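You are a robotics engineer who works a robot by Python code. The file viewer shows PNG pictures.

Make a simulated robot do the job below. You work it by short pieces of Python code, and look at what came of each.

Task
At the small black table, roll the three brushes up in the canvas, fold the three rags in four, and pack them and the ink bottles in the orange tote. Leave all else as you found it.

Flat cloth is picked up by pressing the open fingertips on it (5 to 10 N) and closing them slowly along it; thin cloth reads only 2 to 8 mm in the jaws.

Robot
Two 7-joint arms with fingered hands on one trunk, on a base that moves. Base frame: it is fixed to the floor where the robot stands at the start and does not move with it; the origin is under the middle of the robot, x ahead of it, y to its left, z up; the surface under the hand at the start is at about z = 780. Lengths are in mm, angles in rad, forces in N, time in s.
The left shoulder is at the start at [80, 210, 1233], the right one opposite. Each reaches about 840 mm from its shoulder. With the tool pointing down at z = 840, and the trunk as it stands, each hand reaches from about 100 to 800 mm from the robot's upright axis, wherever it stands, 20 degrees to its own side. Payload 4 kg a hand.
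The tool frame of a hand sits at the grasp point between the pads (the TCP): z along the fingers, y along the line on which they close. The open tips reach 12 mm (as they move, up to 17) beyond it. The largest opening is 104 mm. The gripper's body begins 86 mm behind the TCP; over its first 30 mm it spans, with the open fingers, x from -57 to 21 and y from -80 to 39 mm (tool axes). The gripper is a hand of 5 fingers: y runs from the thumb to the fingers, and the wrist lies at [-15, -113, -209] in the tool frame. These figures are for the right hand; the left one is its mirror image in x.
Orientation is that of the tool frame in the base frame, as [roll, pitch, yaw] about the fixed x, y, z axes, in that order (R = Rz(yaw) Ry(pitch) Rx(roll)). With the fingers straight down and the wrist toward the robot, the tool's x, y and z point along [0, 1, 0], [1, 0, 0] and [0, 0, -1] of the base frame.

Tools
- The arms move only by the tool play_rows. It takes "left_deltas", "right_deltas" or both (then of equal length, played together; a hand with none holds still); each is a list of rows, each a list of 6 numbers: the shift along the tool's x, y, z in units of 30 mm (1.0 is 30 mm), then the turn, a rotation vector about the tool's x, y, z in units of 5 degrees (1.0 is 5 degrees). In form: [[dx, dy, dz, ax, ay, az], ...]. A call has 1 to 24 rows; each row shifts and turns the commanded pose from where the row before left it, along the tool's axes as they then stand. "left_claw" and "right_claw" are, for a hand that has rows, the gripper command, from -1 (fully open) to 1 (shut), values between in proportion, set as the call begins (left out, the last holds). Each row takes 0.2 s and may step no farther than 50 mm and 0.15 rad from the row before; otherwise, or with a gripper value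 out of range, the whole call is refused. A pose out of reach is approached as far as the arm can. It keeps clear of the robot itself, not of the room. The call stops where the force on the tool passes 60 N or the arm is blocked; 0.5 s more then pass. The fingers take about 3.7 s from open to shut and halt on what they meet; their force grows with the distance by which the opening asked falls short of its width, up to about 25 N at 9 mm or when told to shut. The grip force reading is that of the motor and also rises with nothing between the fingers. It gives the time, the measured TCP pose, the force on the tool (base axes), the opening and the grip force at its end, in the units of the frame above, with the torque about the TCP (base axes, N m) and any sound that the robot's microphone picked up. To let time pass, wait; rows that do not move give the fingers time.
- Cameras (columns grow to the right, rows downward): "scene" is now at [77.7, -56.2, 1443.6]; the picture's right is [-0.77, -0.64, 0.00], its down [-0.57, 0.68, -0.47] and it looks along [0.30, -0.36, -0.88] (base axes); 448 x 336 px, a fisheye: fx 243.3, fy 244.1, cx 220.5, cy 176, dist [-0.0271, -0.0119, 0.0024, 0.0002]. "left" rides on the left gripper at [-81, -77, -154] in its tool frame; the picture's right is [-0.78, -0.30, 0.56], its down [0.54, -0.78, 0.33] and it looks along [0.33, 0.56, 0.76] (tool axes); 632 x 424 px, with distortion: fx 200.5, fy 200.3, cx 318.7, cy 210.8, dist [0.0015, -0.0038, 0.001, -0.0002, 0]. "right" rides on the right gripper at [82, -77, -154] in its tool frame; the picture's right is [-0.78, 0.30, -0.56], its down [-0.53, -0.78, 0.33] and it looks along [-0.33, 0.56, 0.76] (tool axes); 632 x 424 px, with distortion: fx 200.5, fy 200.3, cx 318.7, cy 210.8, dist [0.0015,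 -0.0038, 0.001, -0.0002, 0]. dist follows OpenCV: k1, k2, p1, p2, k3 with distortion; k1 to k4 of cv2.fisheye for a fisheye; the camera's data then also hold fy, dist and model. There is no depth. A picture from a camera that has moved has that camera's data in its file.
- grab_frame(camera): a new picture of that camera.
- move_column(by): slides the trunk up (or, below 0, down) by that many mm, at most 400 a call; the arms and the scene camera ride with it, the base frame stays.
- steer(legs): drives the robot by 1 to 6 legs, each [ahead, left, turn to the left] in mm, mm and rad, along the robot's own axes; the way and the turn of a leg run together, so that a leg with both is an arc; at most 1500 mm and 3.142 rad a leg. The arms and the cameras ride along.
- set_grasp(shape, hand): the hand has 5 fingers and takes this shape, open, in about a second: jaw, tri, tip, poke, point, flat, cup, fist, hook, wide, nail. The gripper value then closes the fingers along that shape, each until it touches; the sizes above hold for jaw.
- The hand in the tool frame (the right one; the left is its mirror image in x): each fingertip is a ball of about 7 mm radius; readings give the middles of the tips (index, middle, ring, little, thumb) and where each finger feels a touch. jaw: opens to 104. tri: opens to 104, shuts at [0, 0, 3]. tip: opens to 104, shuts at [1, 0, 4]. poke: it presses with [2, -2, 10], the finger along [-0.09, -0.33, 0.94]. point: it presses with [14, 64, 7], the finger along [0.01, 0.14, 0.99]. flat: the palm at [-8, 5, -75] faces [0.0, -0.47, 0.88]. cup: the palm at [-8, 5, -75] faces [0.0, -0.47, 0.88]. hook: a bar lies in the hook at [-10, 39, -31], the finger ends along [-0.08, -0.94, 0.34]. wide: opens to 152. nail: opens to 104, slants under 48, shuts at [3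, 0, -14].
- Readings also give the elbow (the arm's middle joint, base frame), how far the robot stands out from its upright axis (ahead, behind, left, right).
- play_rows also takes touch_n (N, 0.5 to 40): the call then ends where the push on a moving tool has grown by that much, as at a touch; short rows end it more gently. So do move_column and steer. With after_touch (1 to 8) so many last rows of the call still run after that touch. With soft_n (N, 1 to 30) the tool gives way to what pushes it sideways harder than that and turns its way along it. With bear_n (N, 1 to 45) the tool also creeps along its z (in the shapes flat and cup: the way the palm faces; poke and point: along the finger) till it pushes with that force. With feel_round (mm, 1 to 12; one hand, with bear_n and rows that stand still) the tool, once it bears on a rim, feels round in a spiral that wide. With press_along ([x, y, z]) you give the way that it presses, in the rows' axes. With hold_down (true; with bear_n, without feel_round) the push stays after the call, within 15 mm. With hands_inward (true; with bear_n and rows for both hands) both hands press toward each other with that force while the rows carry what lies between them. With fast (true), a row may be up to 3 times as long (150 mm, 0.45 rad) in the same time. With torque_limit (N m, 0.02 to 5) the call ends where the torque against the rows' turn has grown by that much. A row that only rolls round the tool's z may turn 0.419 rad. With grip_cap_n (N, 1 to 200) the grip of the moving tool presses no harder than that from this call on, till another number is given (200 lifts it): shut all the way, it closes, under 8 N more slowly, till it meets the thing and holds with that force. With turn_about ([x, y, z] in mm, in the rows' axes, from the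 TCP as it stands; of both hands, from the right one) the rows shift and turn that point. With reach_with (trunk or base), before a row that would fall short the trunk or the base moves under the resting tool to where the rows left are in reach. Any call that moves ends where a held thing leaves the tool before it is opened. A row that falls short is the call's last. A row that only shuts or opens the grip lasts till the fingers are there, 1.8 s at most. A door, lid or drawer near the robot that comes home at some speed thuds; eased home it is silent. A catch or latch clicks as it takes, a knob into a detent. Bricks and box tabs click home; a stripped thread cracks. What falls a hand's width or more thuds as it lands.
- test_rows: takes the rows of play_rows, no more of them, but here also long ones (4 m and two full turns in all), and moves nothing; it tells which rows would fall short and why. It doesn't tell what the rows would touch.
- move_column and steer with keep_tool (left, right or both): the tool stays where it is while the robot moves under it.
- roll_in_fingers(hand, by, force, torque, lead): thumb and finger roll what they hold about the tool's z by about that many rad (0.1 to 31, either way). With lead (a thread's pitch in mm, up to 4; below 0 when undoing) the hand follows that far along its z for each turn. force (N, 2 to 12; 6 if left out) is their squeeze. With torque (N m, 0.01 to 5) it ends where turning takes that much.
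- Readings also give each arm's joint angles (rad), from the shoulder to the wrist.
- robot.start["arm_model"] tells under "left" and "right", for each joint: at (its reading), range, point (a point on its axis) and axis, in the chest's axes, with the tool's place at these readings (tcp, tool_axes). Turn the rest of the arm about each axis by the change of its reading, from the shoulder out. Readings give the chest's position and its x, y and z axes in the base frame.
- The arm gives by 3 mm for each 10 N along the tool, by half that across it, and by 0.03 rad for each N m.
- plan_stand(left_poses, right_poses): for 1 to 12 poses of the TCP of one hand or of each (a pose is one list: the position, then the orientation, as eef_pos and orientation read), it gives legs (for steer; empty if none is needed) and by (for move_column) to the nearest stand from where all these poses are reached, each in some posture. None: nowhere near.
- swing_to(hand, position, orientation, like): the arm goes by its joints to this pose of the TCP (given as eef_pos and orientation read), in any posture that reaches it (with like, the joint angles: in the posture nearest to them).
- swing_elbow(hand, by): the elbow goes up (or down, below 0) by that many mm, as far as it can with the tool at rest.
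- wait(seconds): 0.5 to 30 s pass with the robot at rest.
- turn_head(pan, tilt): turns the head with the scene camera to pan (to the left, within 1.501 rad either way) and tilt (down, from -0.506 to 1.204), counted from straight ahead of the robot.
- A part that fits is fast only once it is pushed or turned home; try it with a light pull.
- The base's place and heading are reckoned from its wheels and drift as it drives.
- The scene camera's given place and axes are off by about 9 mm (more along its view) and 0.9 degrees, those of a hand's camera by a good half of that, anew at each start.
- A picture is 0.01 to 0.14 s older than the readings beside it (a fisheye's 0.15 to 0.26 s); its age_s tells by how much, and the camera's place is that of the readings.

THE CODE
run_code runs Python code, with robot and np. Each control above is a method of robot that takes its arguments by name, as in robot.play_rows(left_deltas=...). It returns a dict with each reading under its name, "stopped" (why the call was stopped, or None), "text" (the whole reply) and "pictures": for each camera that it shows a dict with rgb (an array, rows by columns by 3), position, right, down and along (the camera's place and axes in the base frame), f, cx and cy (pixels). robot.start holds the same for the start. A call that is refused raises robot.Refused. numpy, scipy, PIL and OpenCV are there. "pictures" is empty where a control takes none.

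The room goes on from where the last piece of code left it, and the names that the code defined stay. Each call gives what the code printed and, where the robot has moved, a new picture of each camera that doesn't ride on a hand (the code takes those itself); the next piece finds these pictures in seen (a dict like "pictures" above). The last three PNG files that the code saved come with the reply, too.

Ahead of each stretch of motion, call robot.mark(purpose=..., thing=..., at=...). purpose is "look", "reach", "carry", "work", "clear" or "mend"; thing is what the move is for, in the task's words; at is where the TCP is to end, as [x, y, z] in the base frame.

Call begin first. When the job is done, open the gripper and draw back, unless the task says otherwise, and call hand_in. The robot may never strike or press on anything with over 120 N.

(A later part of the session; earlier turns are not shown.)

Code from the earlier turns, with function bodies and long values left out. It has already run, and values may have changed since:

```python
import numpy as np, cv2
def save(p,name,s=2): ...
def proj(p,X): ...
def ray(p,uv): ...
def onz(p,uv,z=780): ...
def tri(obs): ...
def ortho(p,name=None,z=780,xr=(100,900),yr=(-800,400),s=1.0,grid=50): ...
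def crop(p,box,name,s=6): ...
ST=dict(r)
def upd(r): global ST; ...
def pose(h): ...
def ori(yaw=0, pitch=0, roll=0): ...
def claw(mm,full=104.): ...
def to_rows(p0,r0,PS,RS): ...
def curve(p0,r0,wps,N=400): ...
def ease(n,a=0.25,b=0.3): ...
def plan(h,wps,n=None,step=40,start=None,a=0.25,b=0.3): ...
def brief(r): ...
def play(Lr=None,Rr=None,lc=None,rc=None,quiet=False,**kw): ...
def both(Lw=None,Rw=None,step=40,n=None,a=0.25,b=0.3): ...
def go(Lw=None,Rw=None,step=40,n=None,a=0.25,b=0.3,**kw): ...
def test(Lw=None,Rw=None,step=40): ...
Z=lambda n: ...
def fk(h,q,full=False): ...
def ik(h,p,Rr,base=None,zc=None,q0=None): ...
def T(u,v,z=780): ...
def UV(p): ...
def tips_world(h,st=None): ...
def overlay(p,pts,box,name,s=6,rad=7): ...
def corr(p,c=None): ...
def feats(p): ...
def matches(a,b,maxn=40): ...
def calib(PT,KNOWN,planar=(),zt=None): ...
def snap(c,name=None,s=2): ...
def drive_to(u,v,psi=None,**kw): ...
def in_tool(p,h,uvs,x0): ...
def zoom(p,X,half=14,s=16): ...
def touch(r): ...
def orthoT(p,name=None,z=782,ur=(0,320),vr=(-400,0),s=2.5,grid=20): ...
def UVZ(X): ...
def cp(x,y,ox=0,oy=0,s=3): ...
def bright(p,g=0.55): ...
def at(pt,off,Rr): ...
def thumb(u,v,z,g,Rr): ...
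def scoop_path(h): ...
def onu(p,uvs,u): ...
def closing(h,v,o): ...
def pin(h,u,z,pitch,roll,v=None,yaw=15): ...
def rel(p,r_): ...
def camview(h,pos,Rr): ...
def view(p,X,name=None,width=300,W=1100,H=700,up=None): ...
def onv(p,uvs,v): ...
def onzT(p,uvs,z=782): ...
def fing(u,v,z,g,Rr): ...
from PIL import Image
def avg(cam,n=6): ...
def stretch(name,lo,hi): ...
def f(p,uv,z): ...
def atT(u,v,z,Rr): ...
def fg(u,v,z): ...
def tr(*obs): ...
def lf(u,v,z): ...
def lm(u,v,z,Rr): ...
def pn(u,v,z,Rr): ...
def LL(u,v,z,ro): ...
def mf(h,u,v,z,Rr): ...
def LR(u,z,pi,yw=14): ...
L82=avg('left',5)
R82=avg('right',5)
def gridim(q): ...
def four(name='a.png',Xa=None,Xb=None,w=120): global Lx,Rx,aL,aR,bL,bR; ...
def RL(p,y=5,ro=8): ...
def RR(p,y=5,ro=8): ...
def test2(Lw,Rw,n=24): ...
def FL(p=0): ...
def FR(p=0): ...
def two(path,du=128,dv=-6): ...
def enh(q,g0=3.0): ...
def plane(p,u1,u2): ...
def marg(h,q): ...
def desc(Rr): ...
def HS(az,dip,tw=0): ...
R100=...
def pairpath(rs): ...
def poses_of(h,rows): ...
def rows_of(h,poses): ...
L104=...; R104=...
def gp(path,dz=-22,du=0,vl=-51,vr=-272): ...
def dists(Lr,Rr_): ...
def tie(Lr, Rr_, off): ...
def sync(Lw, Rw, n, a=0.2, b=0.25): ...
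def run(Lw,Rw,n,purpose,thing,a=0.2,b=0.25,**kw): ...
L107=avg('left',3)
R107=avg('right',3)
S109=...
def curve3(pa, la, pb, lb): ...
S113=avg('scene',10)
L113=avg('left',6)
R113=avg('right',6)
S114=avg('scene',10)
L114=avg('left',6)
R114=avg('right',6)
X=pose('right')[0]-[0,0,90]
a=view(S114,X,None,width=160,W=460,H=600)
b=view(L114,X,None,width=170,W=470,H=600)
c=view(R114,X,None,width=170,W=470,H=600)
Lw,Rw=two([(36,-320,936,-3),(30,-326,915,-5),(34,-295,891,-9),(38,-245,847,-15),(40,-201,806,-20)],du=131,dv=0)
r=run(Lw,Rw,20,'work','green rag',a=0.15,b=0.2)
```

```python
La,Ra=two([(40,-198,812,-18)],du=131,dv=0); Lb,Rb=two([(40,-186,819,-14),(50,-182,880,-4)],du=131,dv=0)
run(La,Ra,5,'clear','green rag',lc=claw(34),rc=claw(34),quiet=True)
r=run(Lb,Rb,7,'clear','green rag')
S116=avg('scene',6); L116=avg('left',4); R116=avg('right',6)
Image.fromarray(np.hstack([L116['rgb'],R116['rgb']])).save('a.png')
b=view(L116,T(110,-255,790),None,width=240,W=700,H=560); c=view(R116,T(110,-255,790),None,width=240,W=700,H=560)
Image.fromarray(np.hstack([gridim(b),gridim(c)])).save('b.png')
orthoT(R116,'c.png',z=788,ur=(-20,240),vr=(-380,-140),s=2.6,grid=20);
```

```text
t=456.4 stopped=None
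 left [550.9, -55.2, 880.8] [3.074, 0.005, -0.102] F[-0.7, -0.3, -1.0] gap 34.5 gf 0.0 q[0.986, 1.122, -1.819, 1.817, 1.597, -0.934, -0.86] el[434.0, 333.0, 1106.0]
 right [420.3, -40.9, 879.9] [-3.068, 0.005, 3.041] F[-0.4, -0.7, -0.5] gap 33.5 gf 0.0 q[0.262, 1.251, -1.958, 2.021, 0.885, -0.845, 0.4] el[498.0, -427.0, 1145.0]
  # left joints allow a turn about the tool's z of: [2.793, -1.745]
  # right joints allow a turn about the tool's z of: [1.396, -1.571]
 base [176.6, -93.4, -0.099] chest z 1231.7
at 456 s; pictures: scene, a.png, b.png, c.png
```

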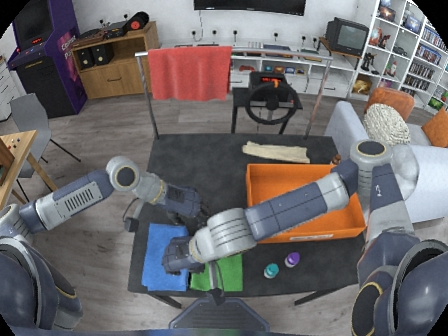

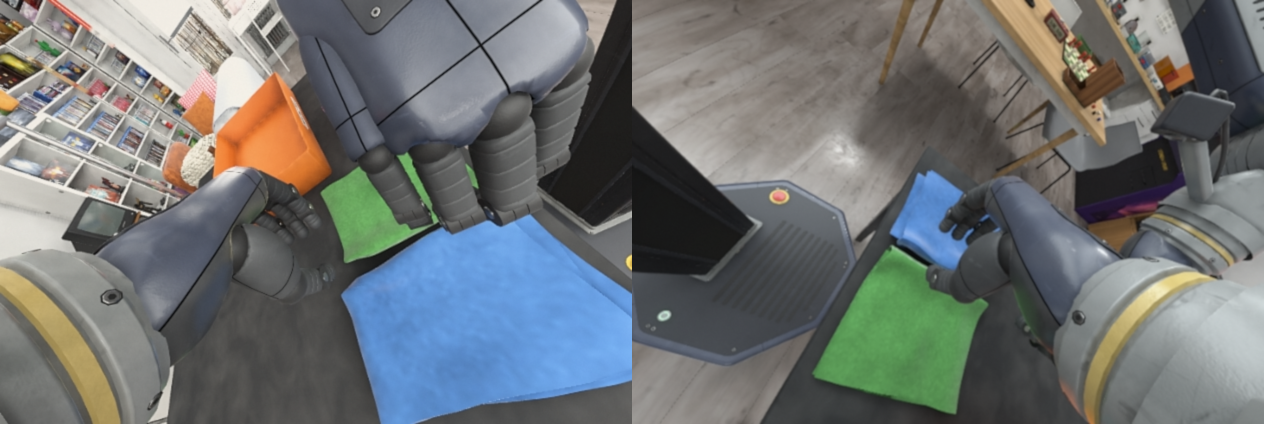

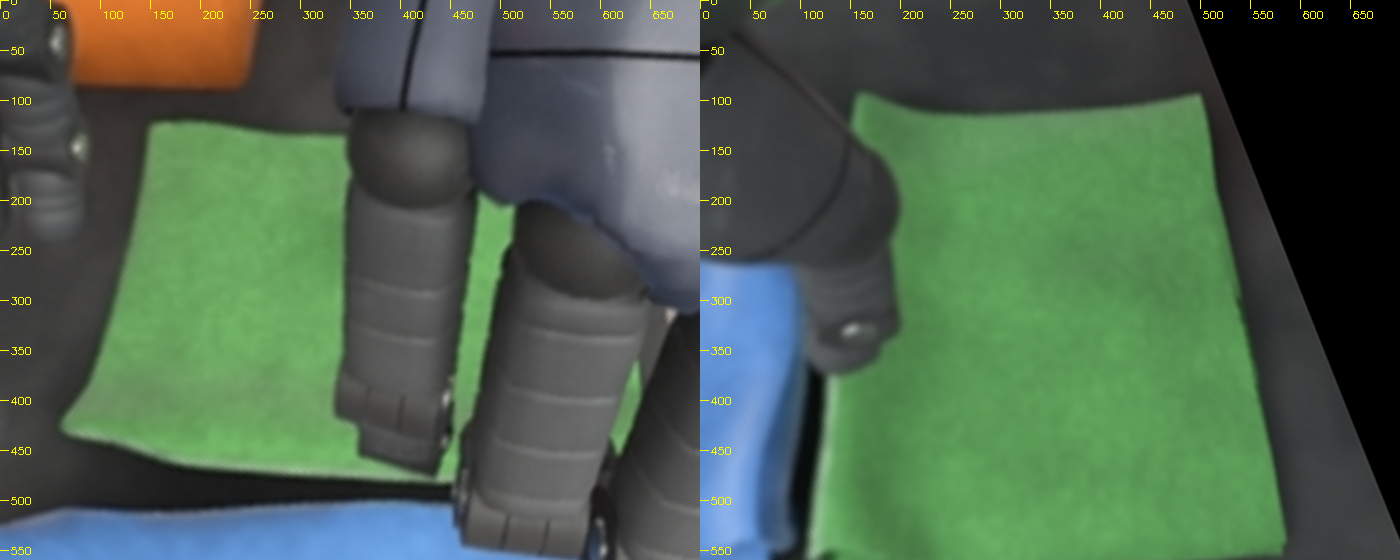

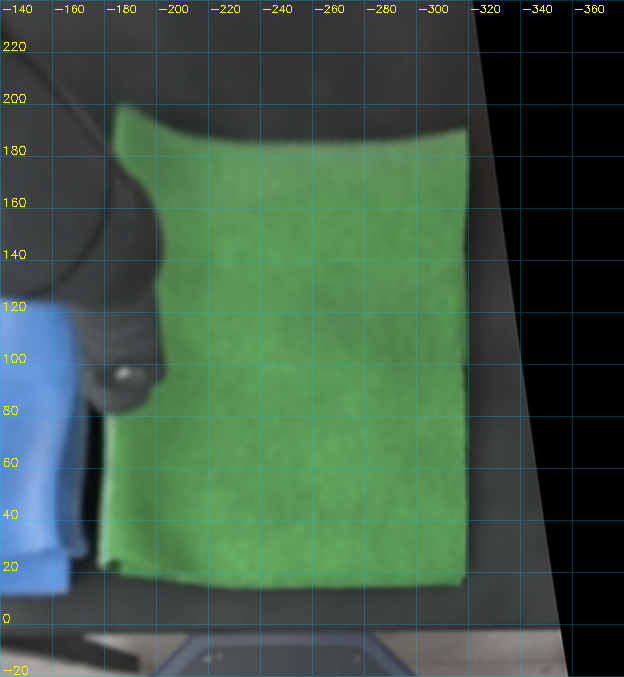

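```python
X=T(595,-170,1070)
RV=[view(p,X,None,width=380,W=700,H=520) for p in (L104,R104,L107,R107)]
Image.fromarray(np.vstack([np.hstack([gridim(g_) for g_ in RV[0:2]]),np.hstack([gridim(g_) for g_ in RV[2:4]])])).save('a.png')
RW=[view(p,X,None,width=380,W=700,H=520) for p in (L82,R82,S109,R100)]
Image.fromarray(np.vstack([np.hstack([gridim(g_) for g_ in RW[0:2]]),np.hstack([gridim(g_) for g_ in RW[2:4]])])).save('b.png')
```

```text
at 456 s; pictures: a.png, b.png
```

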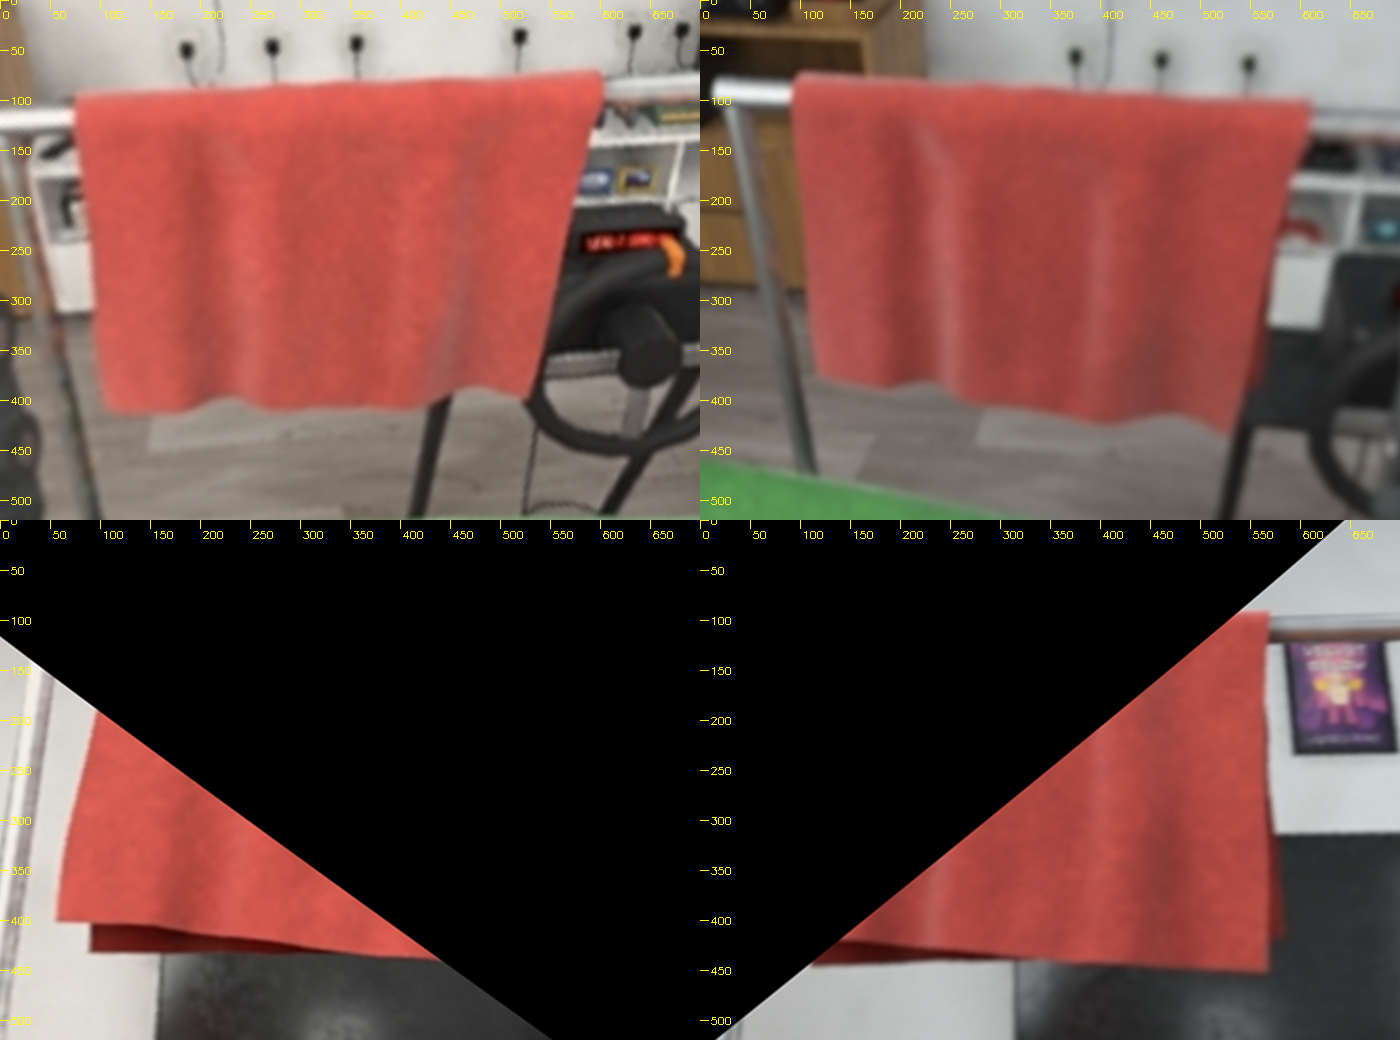

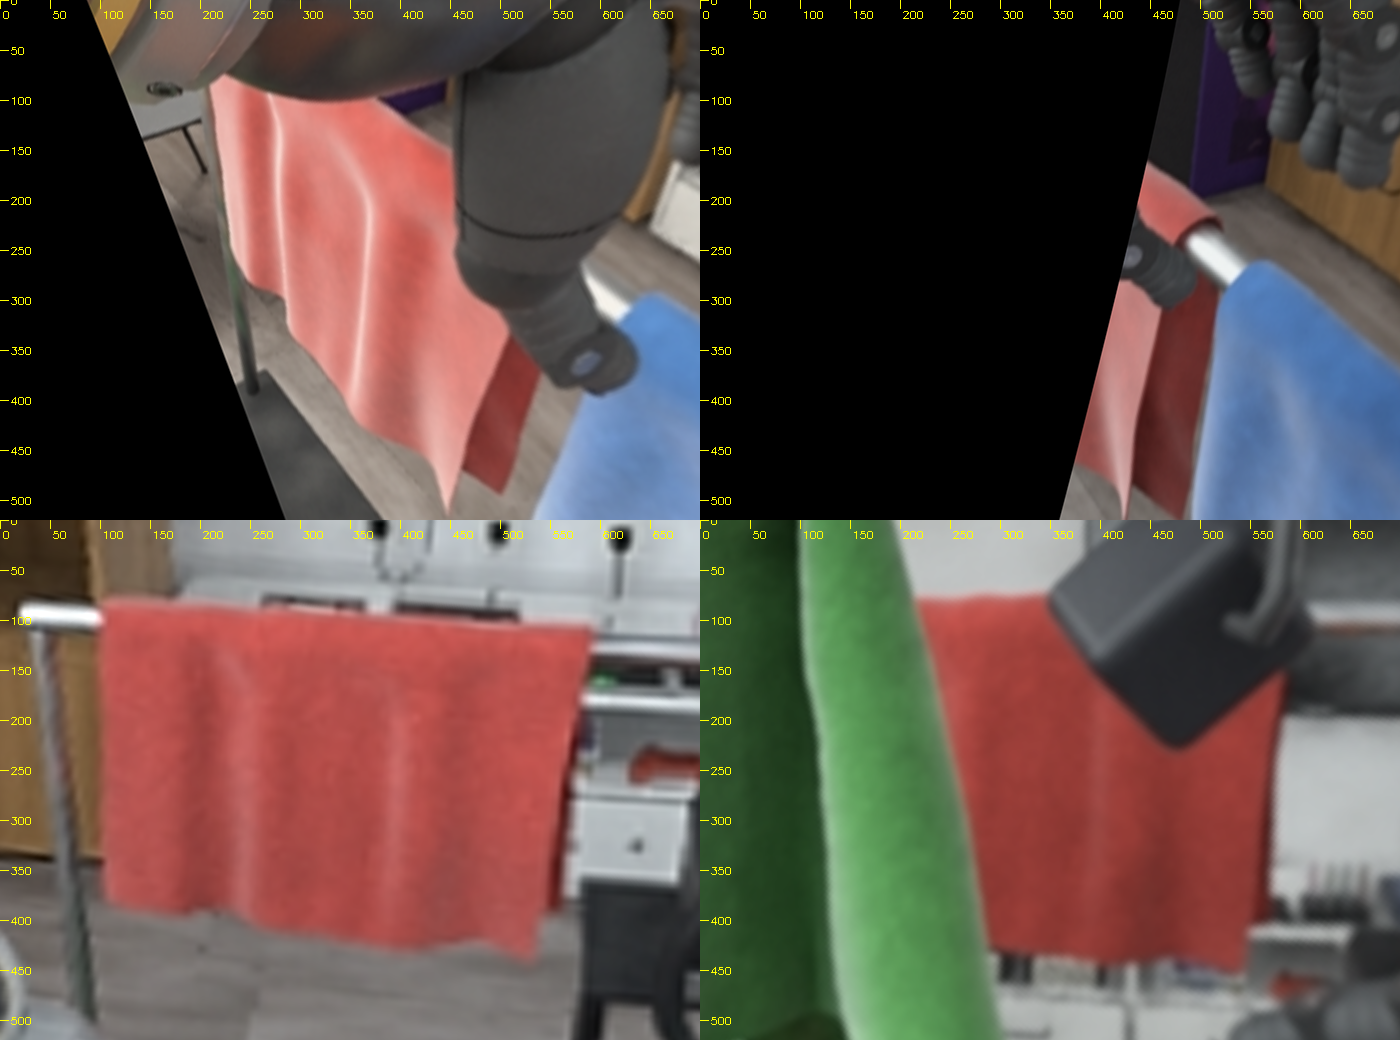

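```python
print(tr((RV[0],(76,118)),(RV[1],(94,96))), tr((RV[0],(603,90)),(RV[1],(610,120))))
print(onu(RV[0],[(76,118),(603,90)],589),onu(RV[1],[(94,96),(610,120)],589),onu(RW[2],[(101,97),(590,128)],589))
RlH2=RL(10); RrH2=RR(28)
Pl=T(596,-64,1159.5); Pr=T(596,-279,1160)
Hl=Pl-RlH2.apply([0,0,52]); Hr=Pr-RrH2.apply([0,0,52])
Lw=[(T(260,-130,1010),RL(5,55,3)),(T(440,-70,1190),RL(10,12,7)),(Hl,RlH2)]
Rw=[(T(190,-235,1010),RR(10,58,3)),(T(420,-280,1190),RR(25,14,7)),(Hr,RrH2)]
print(np.round(UVZ(Hl)),np.round(UVZ(Hr)))
test2(Lw+[(Pl,RlH2)],Rw+[(Pr,RrH2)])
```

```text
(array([ 590.7,  -40.1, 1160.2]), ([1.6, 1.6],)) (array([ 584. , -293.1, 1165.2]), ([1.1, 1.1],))
[[ 589.   -40.6 1162.7]
 [ 589.  -295.1 1164.3]] [[ 589.   -40.5 1159.1]
 [ 589.  -293.8 1162. ]] [[ 589.   -40.5 1160.9]
 [ 589.  -291.5 1159.6]]
[ 588.  -56. 1210.] [ 572. -288. 1206.]
every row is in reach
at 456 s; pictures: scene
```

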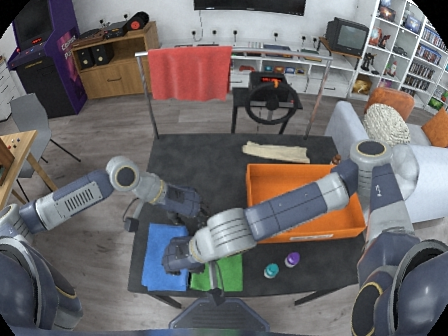

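```python
Pl=T(596,-61,1159.5); Pr=T(596,-274,1160)
Hl=Pl-RlH2.apply([0,0,45]); Hr=Pr-RrH2.apply([0,0,45])
Lw=[(T(260,-130,1010),RL(5,55,3)),(T(440,-66,1190),RL(10,12,7)),(Hl,RlH2)]
Rw=[(T(190,-235,1010),RR(10,58,3)),(T(420,-280,1190),RR(25,14,7)),(Hr,RrH2)]
r=run(Lw,Rw,24,'reach','red rag',lc=claw(44),rc=claw(44))
if r:
    four('a.png',T(595,-42,1160),T(595,-292,1160))
```

```text
t=462.4 stopped=None
 left [968.2, 30.7, 1204.3] [2.969, 0.138, 1.381] F[0.3, 1.8, -1.2] gap 43.9 gf 0.0 q[0.333, 1.782, -1.272, 0.511, 1.443, -1.068, 0.148] el[559.0, 196.0, 1290.0]
 right [933.6, -195.3, 1196.3] [2.658, -0.144, 1.559] F[-0.9, -1.1, 0.0] gap 42.8 gf 0.0 q[0.223, 1.665, -1.351, 0.981, 0.801, -0.894, 0.953] el[513.0, -422.0, 1257.0]
  # left joints allow a turn about the tool's z of: [0.349, -0.873]
  # right joints allow a turn about the tool's z of: [1.047, -1.222]
 base [176.6, -93.4, -0.099] chest z 1232.8
at 462 s; pictures: scene, a.png
```

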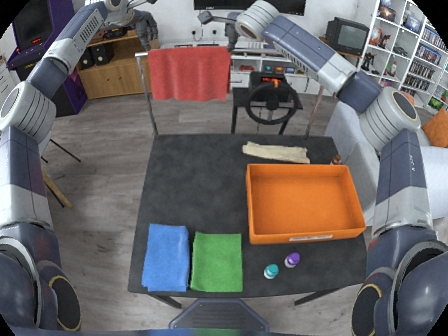

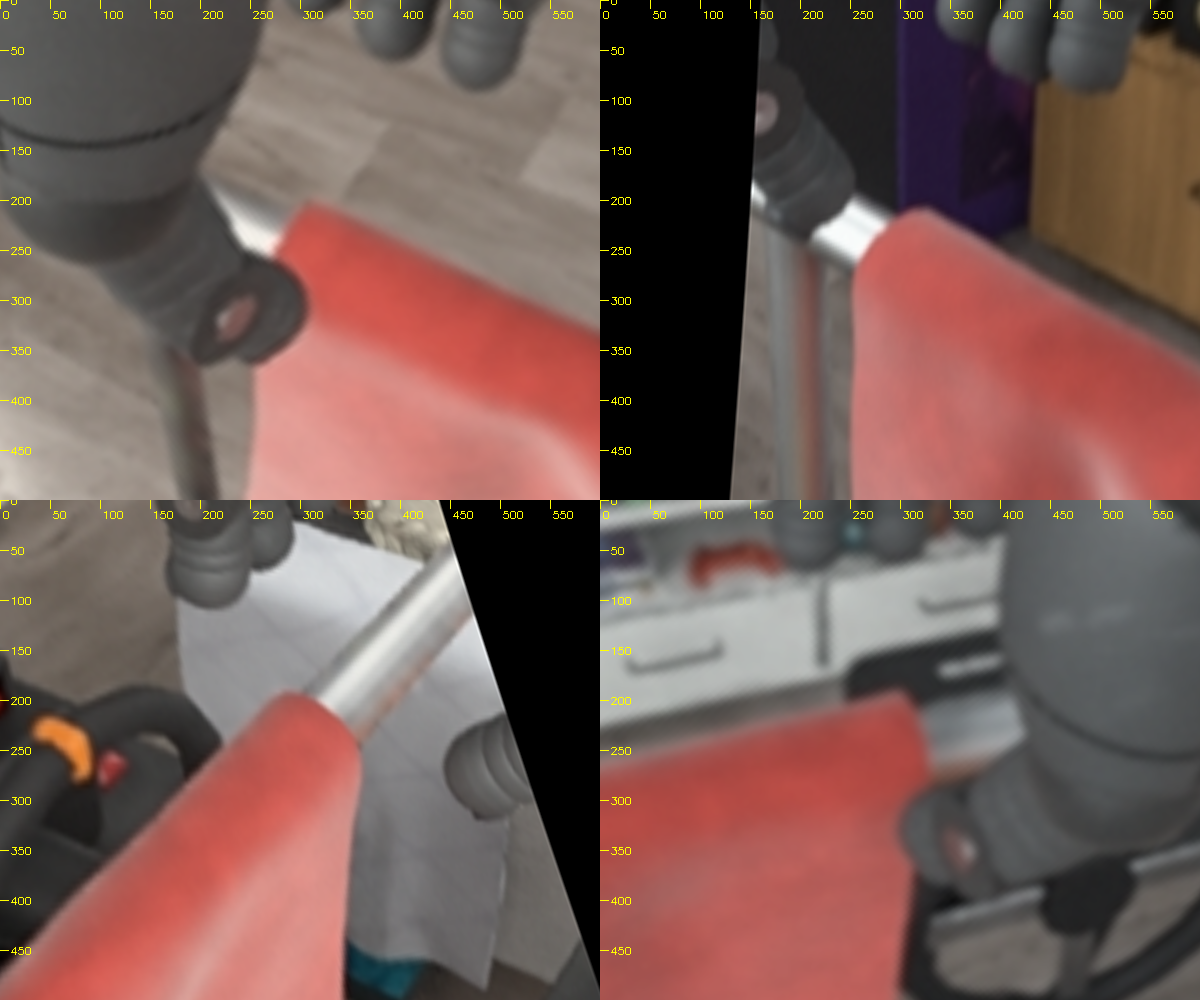

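```python
Pl=T(596.5,-61,1159); Pr=T(595.5,-275,1160.5)
r=run([(Pl,RlH2)],[(Pr,RrH2)],5,'reach','red rag',quiet=True)
robot.mark(purpose='work',thing='red rag',at=[float(x) for x in Pr-RrH2.apply([0,0,30])])
r=play(Z(6),Z(6),lc=1,rc=1,grip_cap_n=8)
for h in ('left','right'): print(np.round(ST[h+'_fingertips'],1), r.get(h+'_touch'))
four('a.png')
```

```text
t=467.7 stopped=None
 left [976.4, 24.4, 1160.5] [2.96, 0.139, 1.378] F[1.6, -0.6, 2.7] gap 4.2 gf 8.3 q[0.34, 1.714, -1.332, 0.546, 1.45, -0.977, 0.173] el[561.0, 199.0, 1269.0]
 right [953.3, -188.5, 1163.3] [2.649, -0.14, 1.557] F[2.6, -0.9, 3.2] gap 5.6 gf 8.1 q[0.166, 1.607, -1.37, 0.888, 0.735, -0.819, 0.965] el[520.0, -406.0, 1238.0]
  # left_mean force: [0.71, -0.19, 1.89]
  # left_touch: [-, -, [26.5, 1.2, -1.5], [42.4, -0.7, -10.3], [0.2, -11.7, 2.3]]
  # right_mean force: [1.33, -0.64, 1.92]
  # right_touch: [-, -, [-28.3, 3.9, 0.1], [-42.9, 3.0, -9.2], -]
  # left joints allow a turn about the tool's z of: [0.524, -0.873]
  # right joints allow a turn about the tool's z of: [1.047, -0.524]
 base [176.6, -93.4, -0.099] chest z 1231.2
[[ -5.8  11.    4.7]
 [ 13.3   9.3   6.2]
 [ 28.2   5.9   0.3]
 [ 42.9   4.  -11.8]
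 [  0.2 -18.5   4.5]] [None, None, [26.5, 1.2, -1.5], [42.4, -0.7, -10.3], [0.2, -11.7, 2.3]]
[[  6.   10.5   5.9]
 [-11.9  10.7   5.3]
 [-27.5   8.2   1.1]
 [-42.6   6.9 -12.6]
 [  0.3 -19.9   3.5]] [None, None, [-28.3, 3.9, 0.1], [-42.9, 3.0, -9.2], None]
at 469 s; pictures: scene, a.png
```

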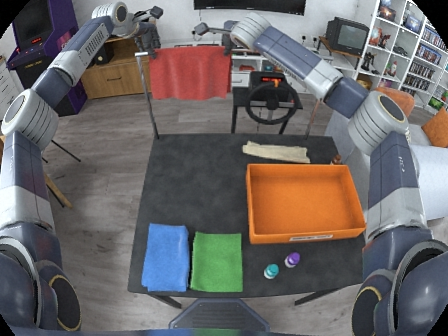

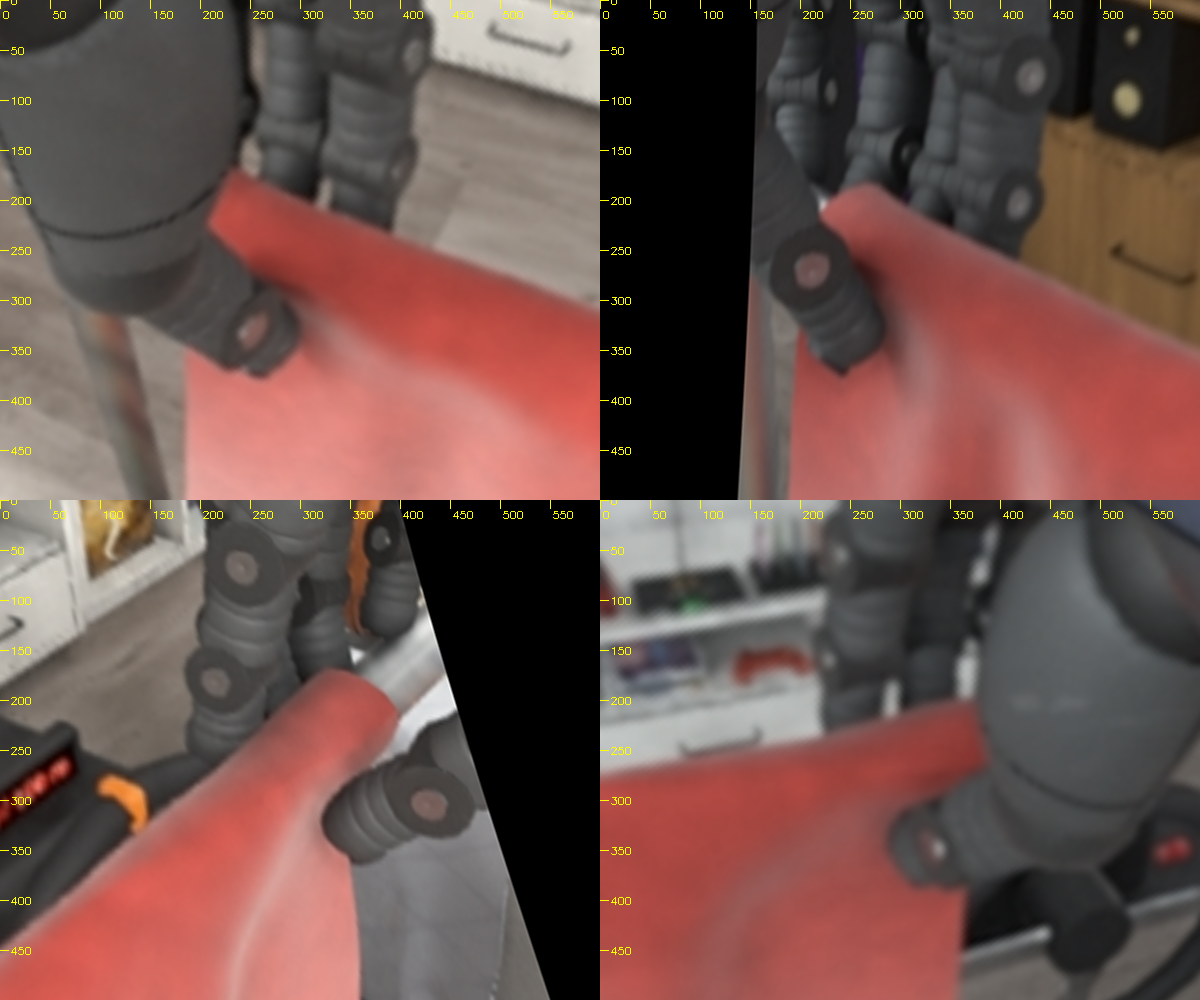

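```python
rows=[[0,0,-1.5/30,0,0,0] for _ in range(20)]
r=play(rows,[list(x) for x in rows],lc=1,rc=1,touch_n=25)
def dth(): return np.round([np.linalg.norm(np.array(ST[h+'_fingertips'][0])-ST[h+'_fingertips'][4]) for h in ('left','right')],1)
print(dth())
four('a.png')
```

```text
t=473.3 stopped=None
 left [971.3, 29.5, 1188.0] [2.962, 0.137, 1.38] F[0.4, 0.0, -2.7] gap 2.9 gf 7.7 q[0.34, 1.763, -1.302, 0.527, 1.457, -1.033, 0.159] el[559.0, 198.0, 1281.0]
 right [938.9, -191.6, 1187.4] [2.651, -0.142, 1.552] F[-0.2, -1.0, -1.9] gap 3.5 gf 8.2 q[0.204, 1.662, -1.368, 0.956, 0.78, -0.878, 0.974] el[515.0, -417.0, 1252.0]
  # left joints allow a turn about the tool's z of: [0.349, -0.873]
  # right joints allow a turn about the tool's z of: [1.047, -1.222]
 base [176.6, -93.4, -0.099] chest z 1228.6
[15.3 16. ]
at 474 s; pictures: scene, a.png
```

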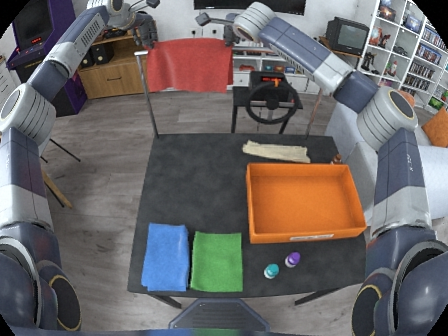

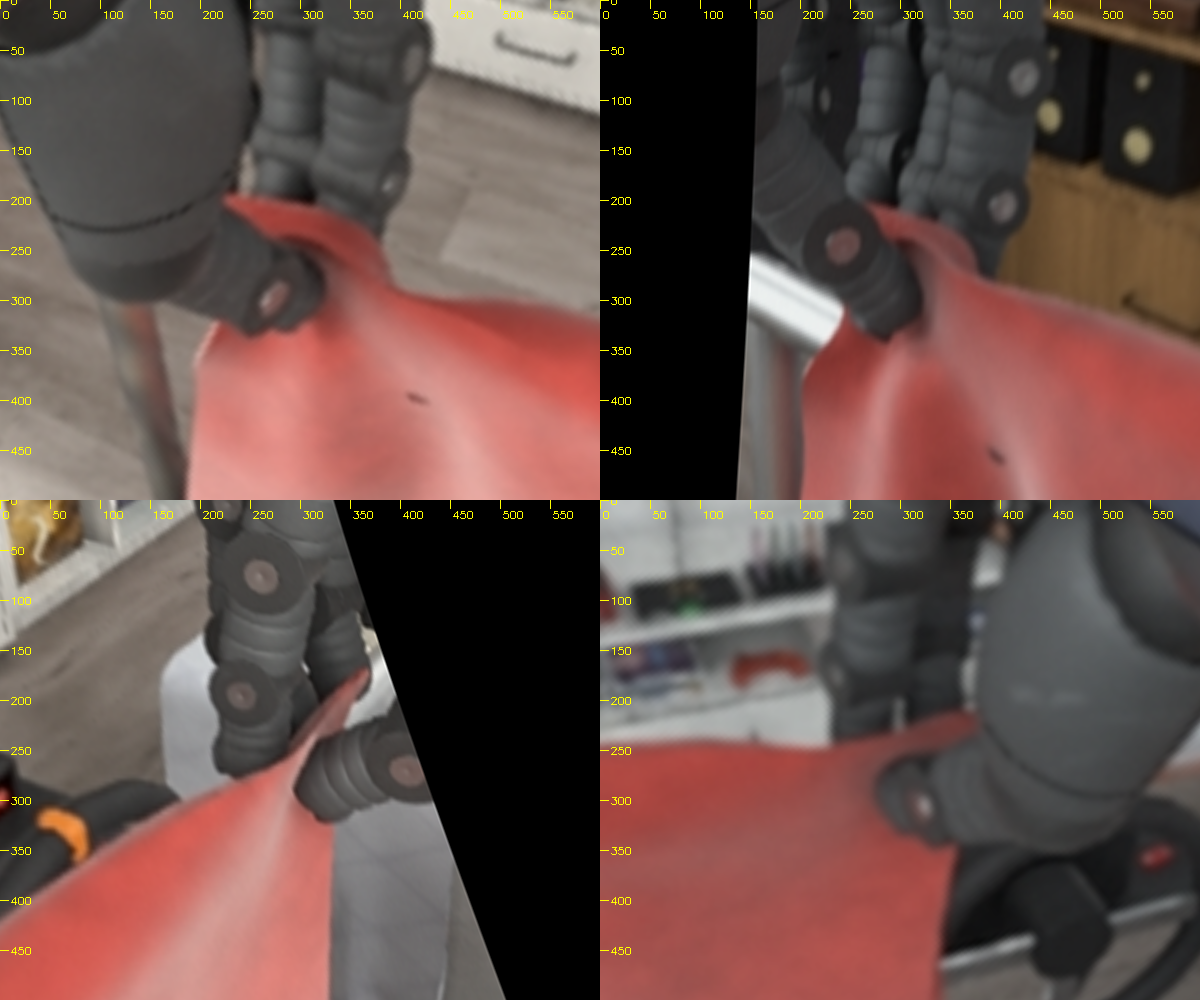

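```python
def pr2(path,w=106.5):
    return [(T(u,v+w,z),RL(pl_)) for u,v,z,pl_,pr_ in path],[(T(u,v-w,z),RR(pr_)) for u,v,z,pl_,pr_ in path]
Lw,Rw=pr2([(556,-167,1262,16,27)])
r=run(Lw,Rw,7,'carry','red rag',a=0.4,b=0.05,lc=1,rc=1,grip_cap_n=14,quiet=True)
print(r['stopped'],r['left_wrist_force'],r['right_wrist_force'],dth())
Lw,Rw=pr2([(470,-166,1310,22,25),(360,-164,1255,18,18),(262,-161,1070,0,0)])
r=run(Lw,Rw,18,'carry','red rag',a=0.05,b=0.3)
print(dth())
S117=avg('scene',6); L117=avg('left',3); R117=avg('right',3)
X=(pose('left')[0]+pose('right')[0])/2-[0,0,100]
a=view(S117,X,'b.png',width=400,W=900,H=600)
Image.fromarray(np.hstack([L117['rgb'],R117['rgb']])).save('a.png')
```

```text
None [-0.5, 1.6, 0.3] [0.5, 0.0, -1.8] [14.6 15.3]
t=481.4 stopped=None
 left [645.0, 65.1, 1069.4] [3.136, 0.136, 1.387] F[-0.5, 1.4, 0.6] gap 0.0 gf 14.1 q[1.147, 1.335, -1.225, 2.098, 1.148, -1.433, 0.806] el[406.0, 370.0, 1154.0]
 right [622.4, -148.6, 1070.4] [-3.138, -0.14, 1.558] F[0.9, -0.5, -0.4] gap 0.0 gf 13.7 q[0.475, 1.593, -1.398, 1.97, 1.042, -1.489, 1.442] el[477.0, -488.0, 1234.0]
  # left joints allow a turn about the tool's z of: [3.491, -2.094]
  # right joints allow a turn about the tool's z of: [1.92, -3.84]
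 base [176.6, -93.4, -0.099] chest z 1230.3
[14.4 15.3]
at 482 s; pictures: scene, b.png, a.png
```

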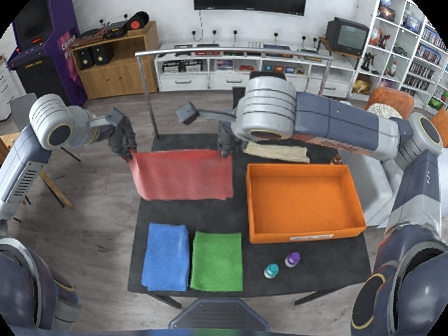

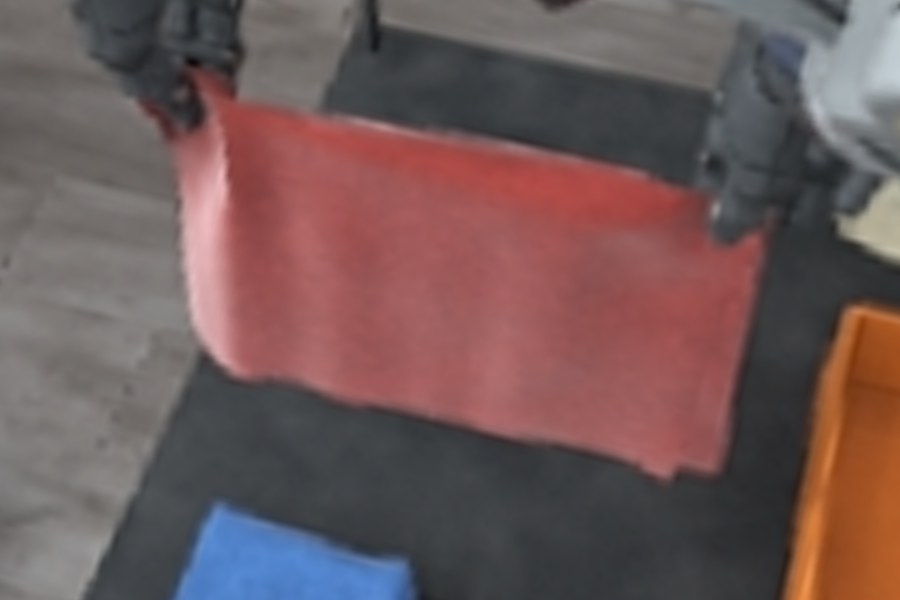

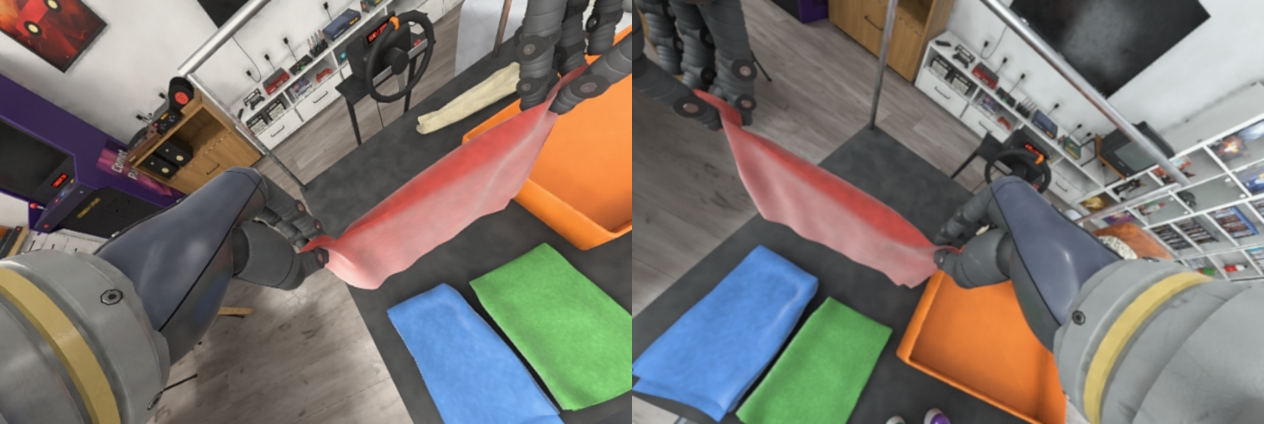

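```python
Lw,Rw=pr2([(420,-160,1030,12,12),(512,-160,982,20,20),(490,-160,948,22,22),(372,-160,872,24,24),(266,-160,801,25,25)])
r=run(Lw,Rw,24,'work','red rag',a=0.12,b=0.2)
if r:
    S118=avg('scene',6); L118=avg('left',4); R118=avg('right',4)
    orthoT(S118,'c.png',z=785,ur=(200,500),vr=(-340,20),s=2.4,grid=20)
    i1=orthoT(L118,None,z=785,ur=(220,494),vr=(-348.4,20),s=1.9,grid=20); i2=orthoT(R118,None,z=785,ur=(220,494),vr=(-348.4,20),s=1.9,grid=20)
    Image.fromarray(np.hstack([i1,i2])).save('b.png')
```

```text
t=487.0 stopped=None
 left [646.1, 64.4, 802.0] [2.713, 0.142, 1.382] F[1.2, 0.5, 0.0] gap 0.0 gf 14.2 q[1.861, 0.686, -2.365, 1.785, -0.424, -0.365, 1.185] el[225.0, 304.0, 1008.0]
 right [627.2, -146.8, 801.4] [2.703, -0.134, 1.564] F[2.7, -2.0, -0.5] gap 0.0 gf 14.1 q[0.627, 0.764, -2.173, 1.658, -0.527, -1.187, 1.911] el[386.0, -464.0, 1023.0]
  # left joints allow a turn about the tool's z of: [5.236, -1.92]
  # right joints allow a turn about the tool's z of: [4.363, -5.934]
 base [176.6, -93.4, -0.099] chest z 1231.4
at 487 s; pictures: scene, c.png, b.png
```

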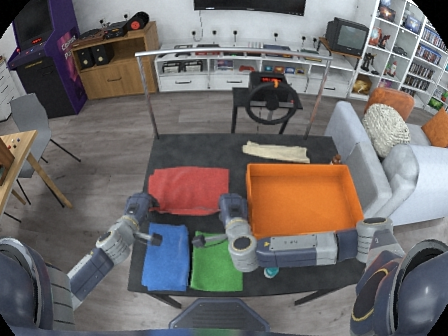

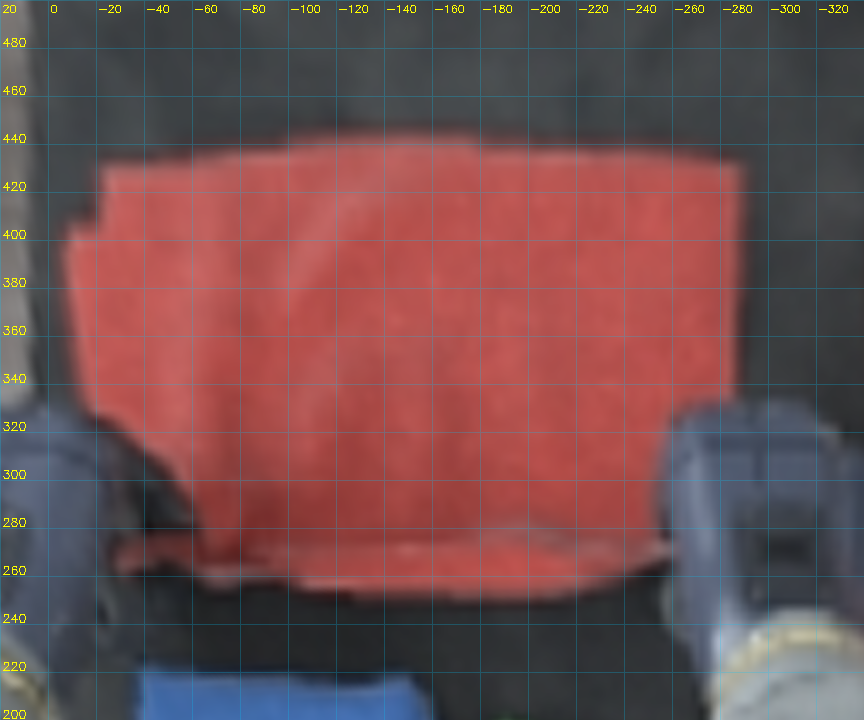

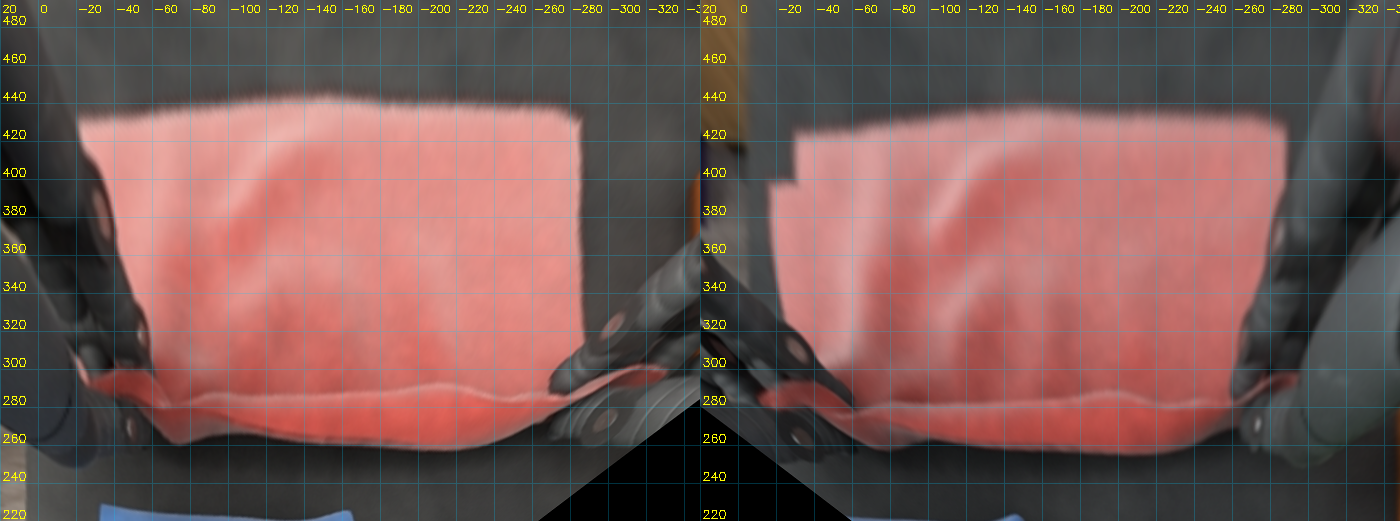

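```python
La,Ra=pr2([(264,-160,811,24,24)])
run(La,Ra,5,'clear','red rag',lc=claw(40),rc=claw(40),quiet=True)
Lw=[(T(250,-54,818),RL(20)),(T(262,-58,862),RL(10,14,7)),(T(345,-100,880),RL(2,55,3)),(T(397,-152,828),FL())]
Rw=[(T(250,-266,818),RR(20)),(T(248,-262,862),RR(10,14,7)),(T(255,-215,880),RR(2,55,3)),(T(268,-157,828),FR())]
r=run(Lw,Rw,20,'reach','red rag',lc=claw(46),rc=claw(46))
if r:
    S119=avg('scene',4); L119=avg('left',4); R119=avg('right',4)
    i1=orthoT(L119,None,z=785,ur=(200,474),vr=(-348.4,20),s=1.9,grid=20); i2=orthoT(R119,None,z=785,ur=(200,474),vr=(-348.4,20),s=1.9,grid=20)
    Image.fromarray(np.hstack([i1,i2])).save('b.png')
    Image.fromarray(np.hstack([L119['rgb'],R119['rgb']])).save('a.png')
```

```text
t=493.0 stopped=None
 left [768.1, -46.4, 827.0] [-3.14, 0.007, -0.101] F[-0.4, 1.3, -0.2] gap 44.5 gf 0.1 q[0.297, 1.419, -2.241, 0.684, -0.353, 0.976, 1.463] el[566.0, 183.0, 1198.0]
 right [639.3, -38.3, 828.0] [3.14, -0.004, 3.04] F[-0.5, 0.0, -0.1] gap 45.9 gf 0.0 q[0.147, 1.311, -1.932, 1.192, 1.927, -0.6, -0.773] el[514.0, -398.0, 1160.0]
  # left joints allow a turn about the tool's z of: [0.349, -0.873]
  # right joints allow a turn about the tool's z of: [0.175, -1.222]
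 base [176.6, -93.4, -0.099] chest z 1230.8
at 493 s; pictures: scene, b.png, a.png
```

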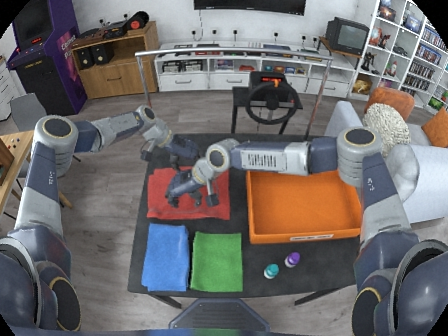

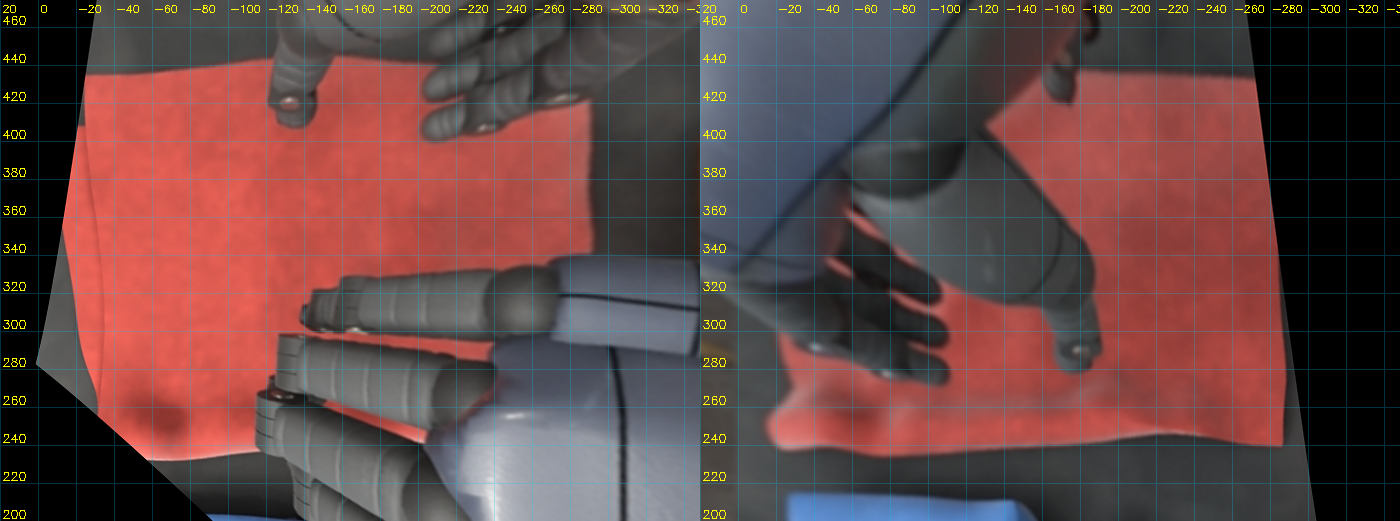

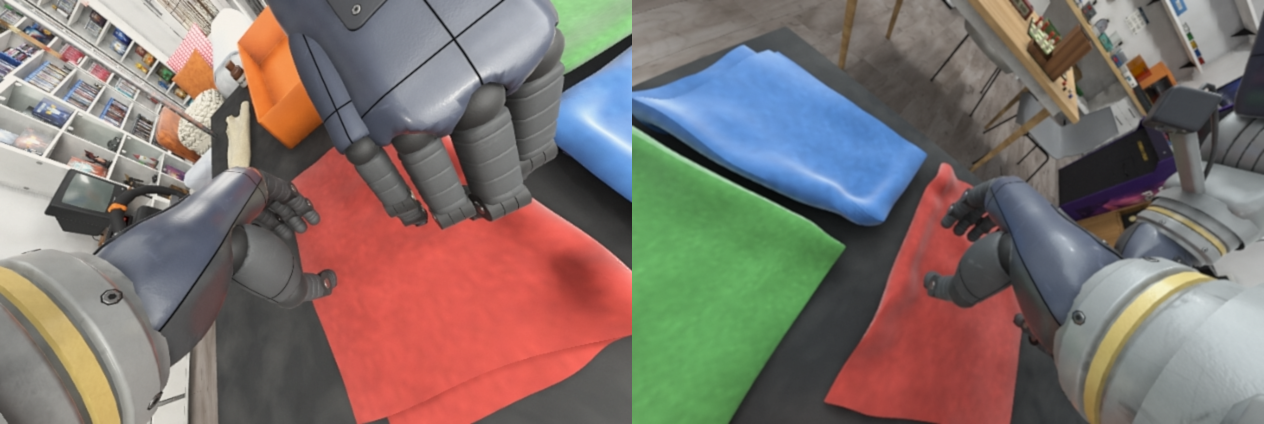

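```python
Lw=[(T(399,-150,797),FL())]; Rw=[(T(259,-157,797),FR())]
r=run(Lw,Rw,3,'reach','red rag',quiet=True)
r=play(Z(4),Z(4),bear_n=7,hold_down=True,quiet=True)
for h in ('left','right'): print(np.round([UVZ(t) for t in tips_world(h)],1)[[0,1,4]], r[h+'_wrist_force'])
robot.mark(purpose='work',thing='red rag',at=[float(x) for x in pose('left')[0]])
r=play(Z(10),Z(10),lc=1,rc=1,bear_n=7,quiet=True)
print(dth())
L120=avg('left',3); R120=avg('right',3)
b=view(L120,pose('left')[0],None,width=200,W=700,H=500); c=view(R120,pose('right')[0],None,width=200,W=700,H=500)
Image.fromarray(np.hstack([b['rgb'],c['rgb']])).save('a.png')
```

```text
[[ 393.  -179.1  789.1]
 [ 410.1 -179.9  789.4]
 [ 399.4 -119.9  791.2]] [-0.2, 0.4, 5.8]
[[ 254.1 -127.5  789.3]
 [ 270.8 -126.4  789.4]
 [ 260.  -187.5  789.8]] [-1.4, -0.8, 9.4]
[15.6 17.8]
at 499 s; pictures: scene, a.png
```

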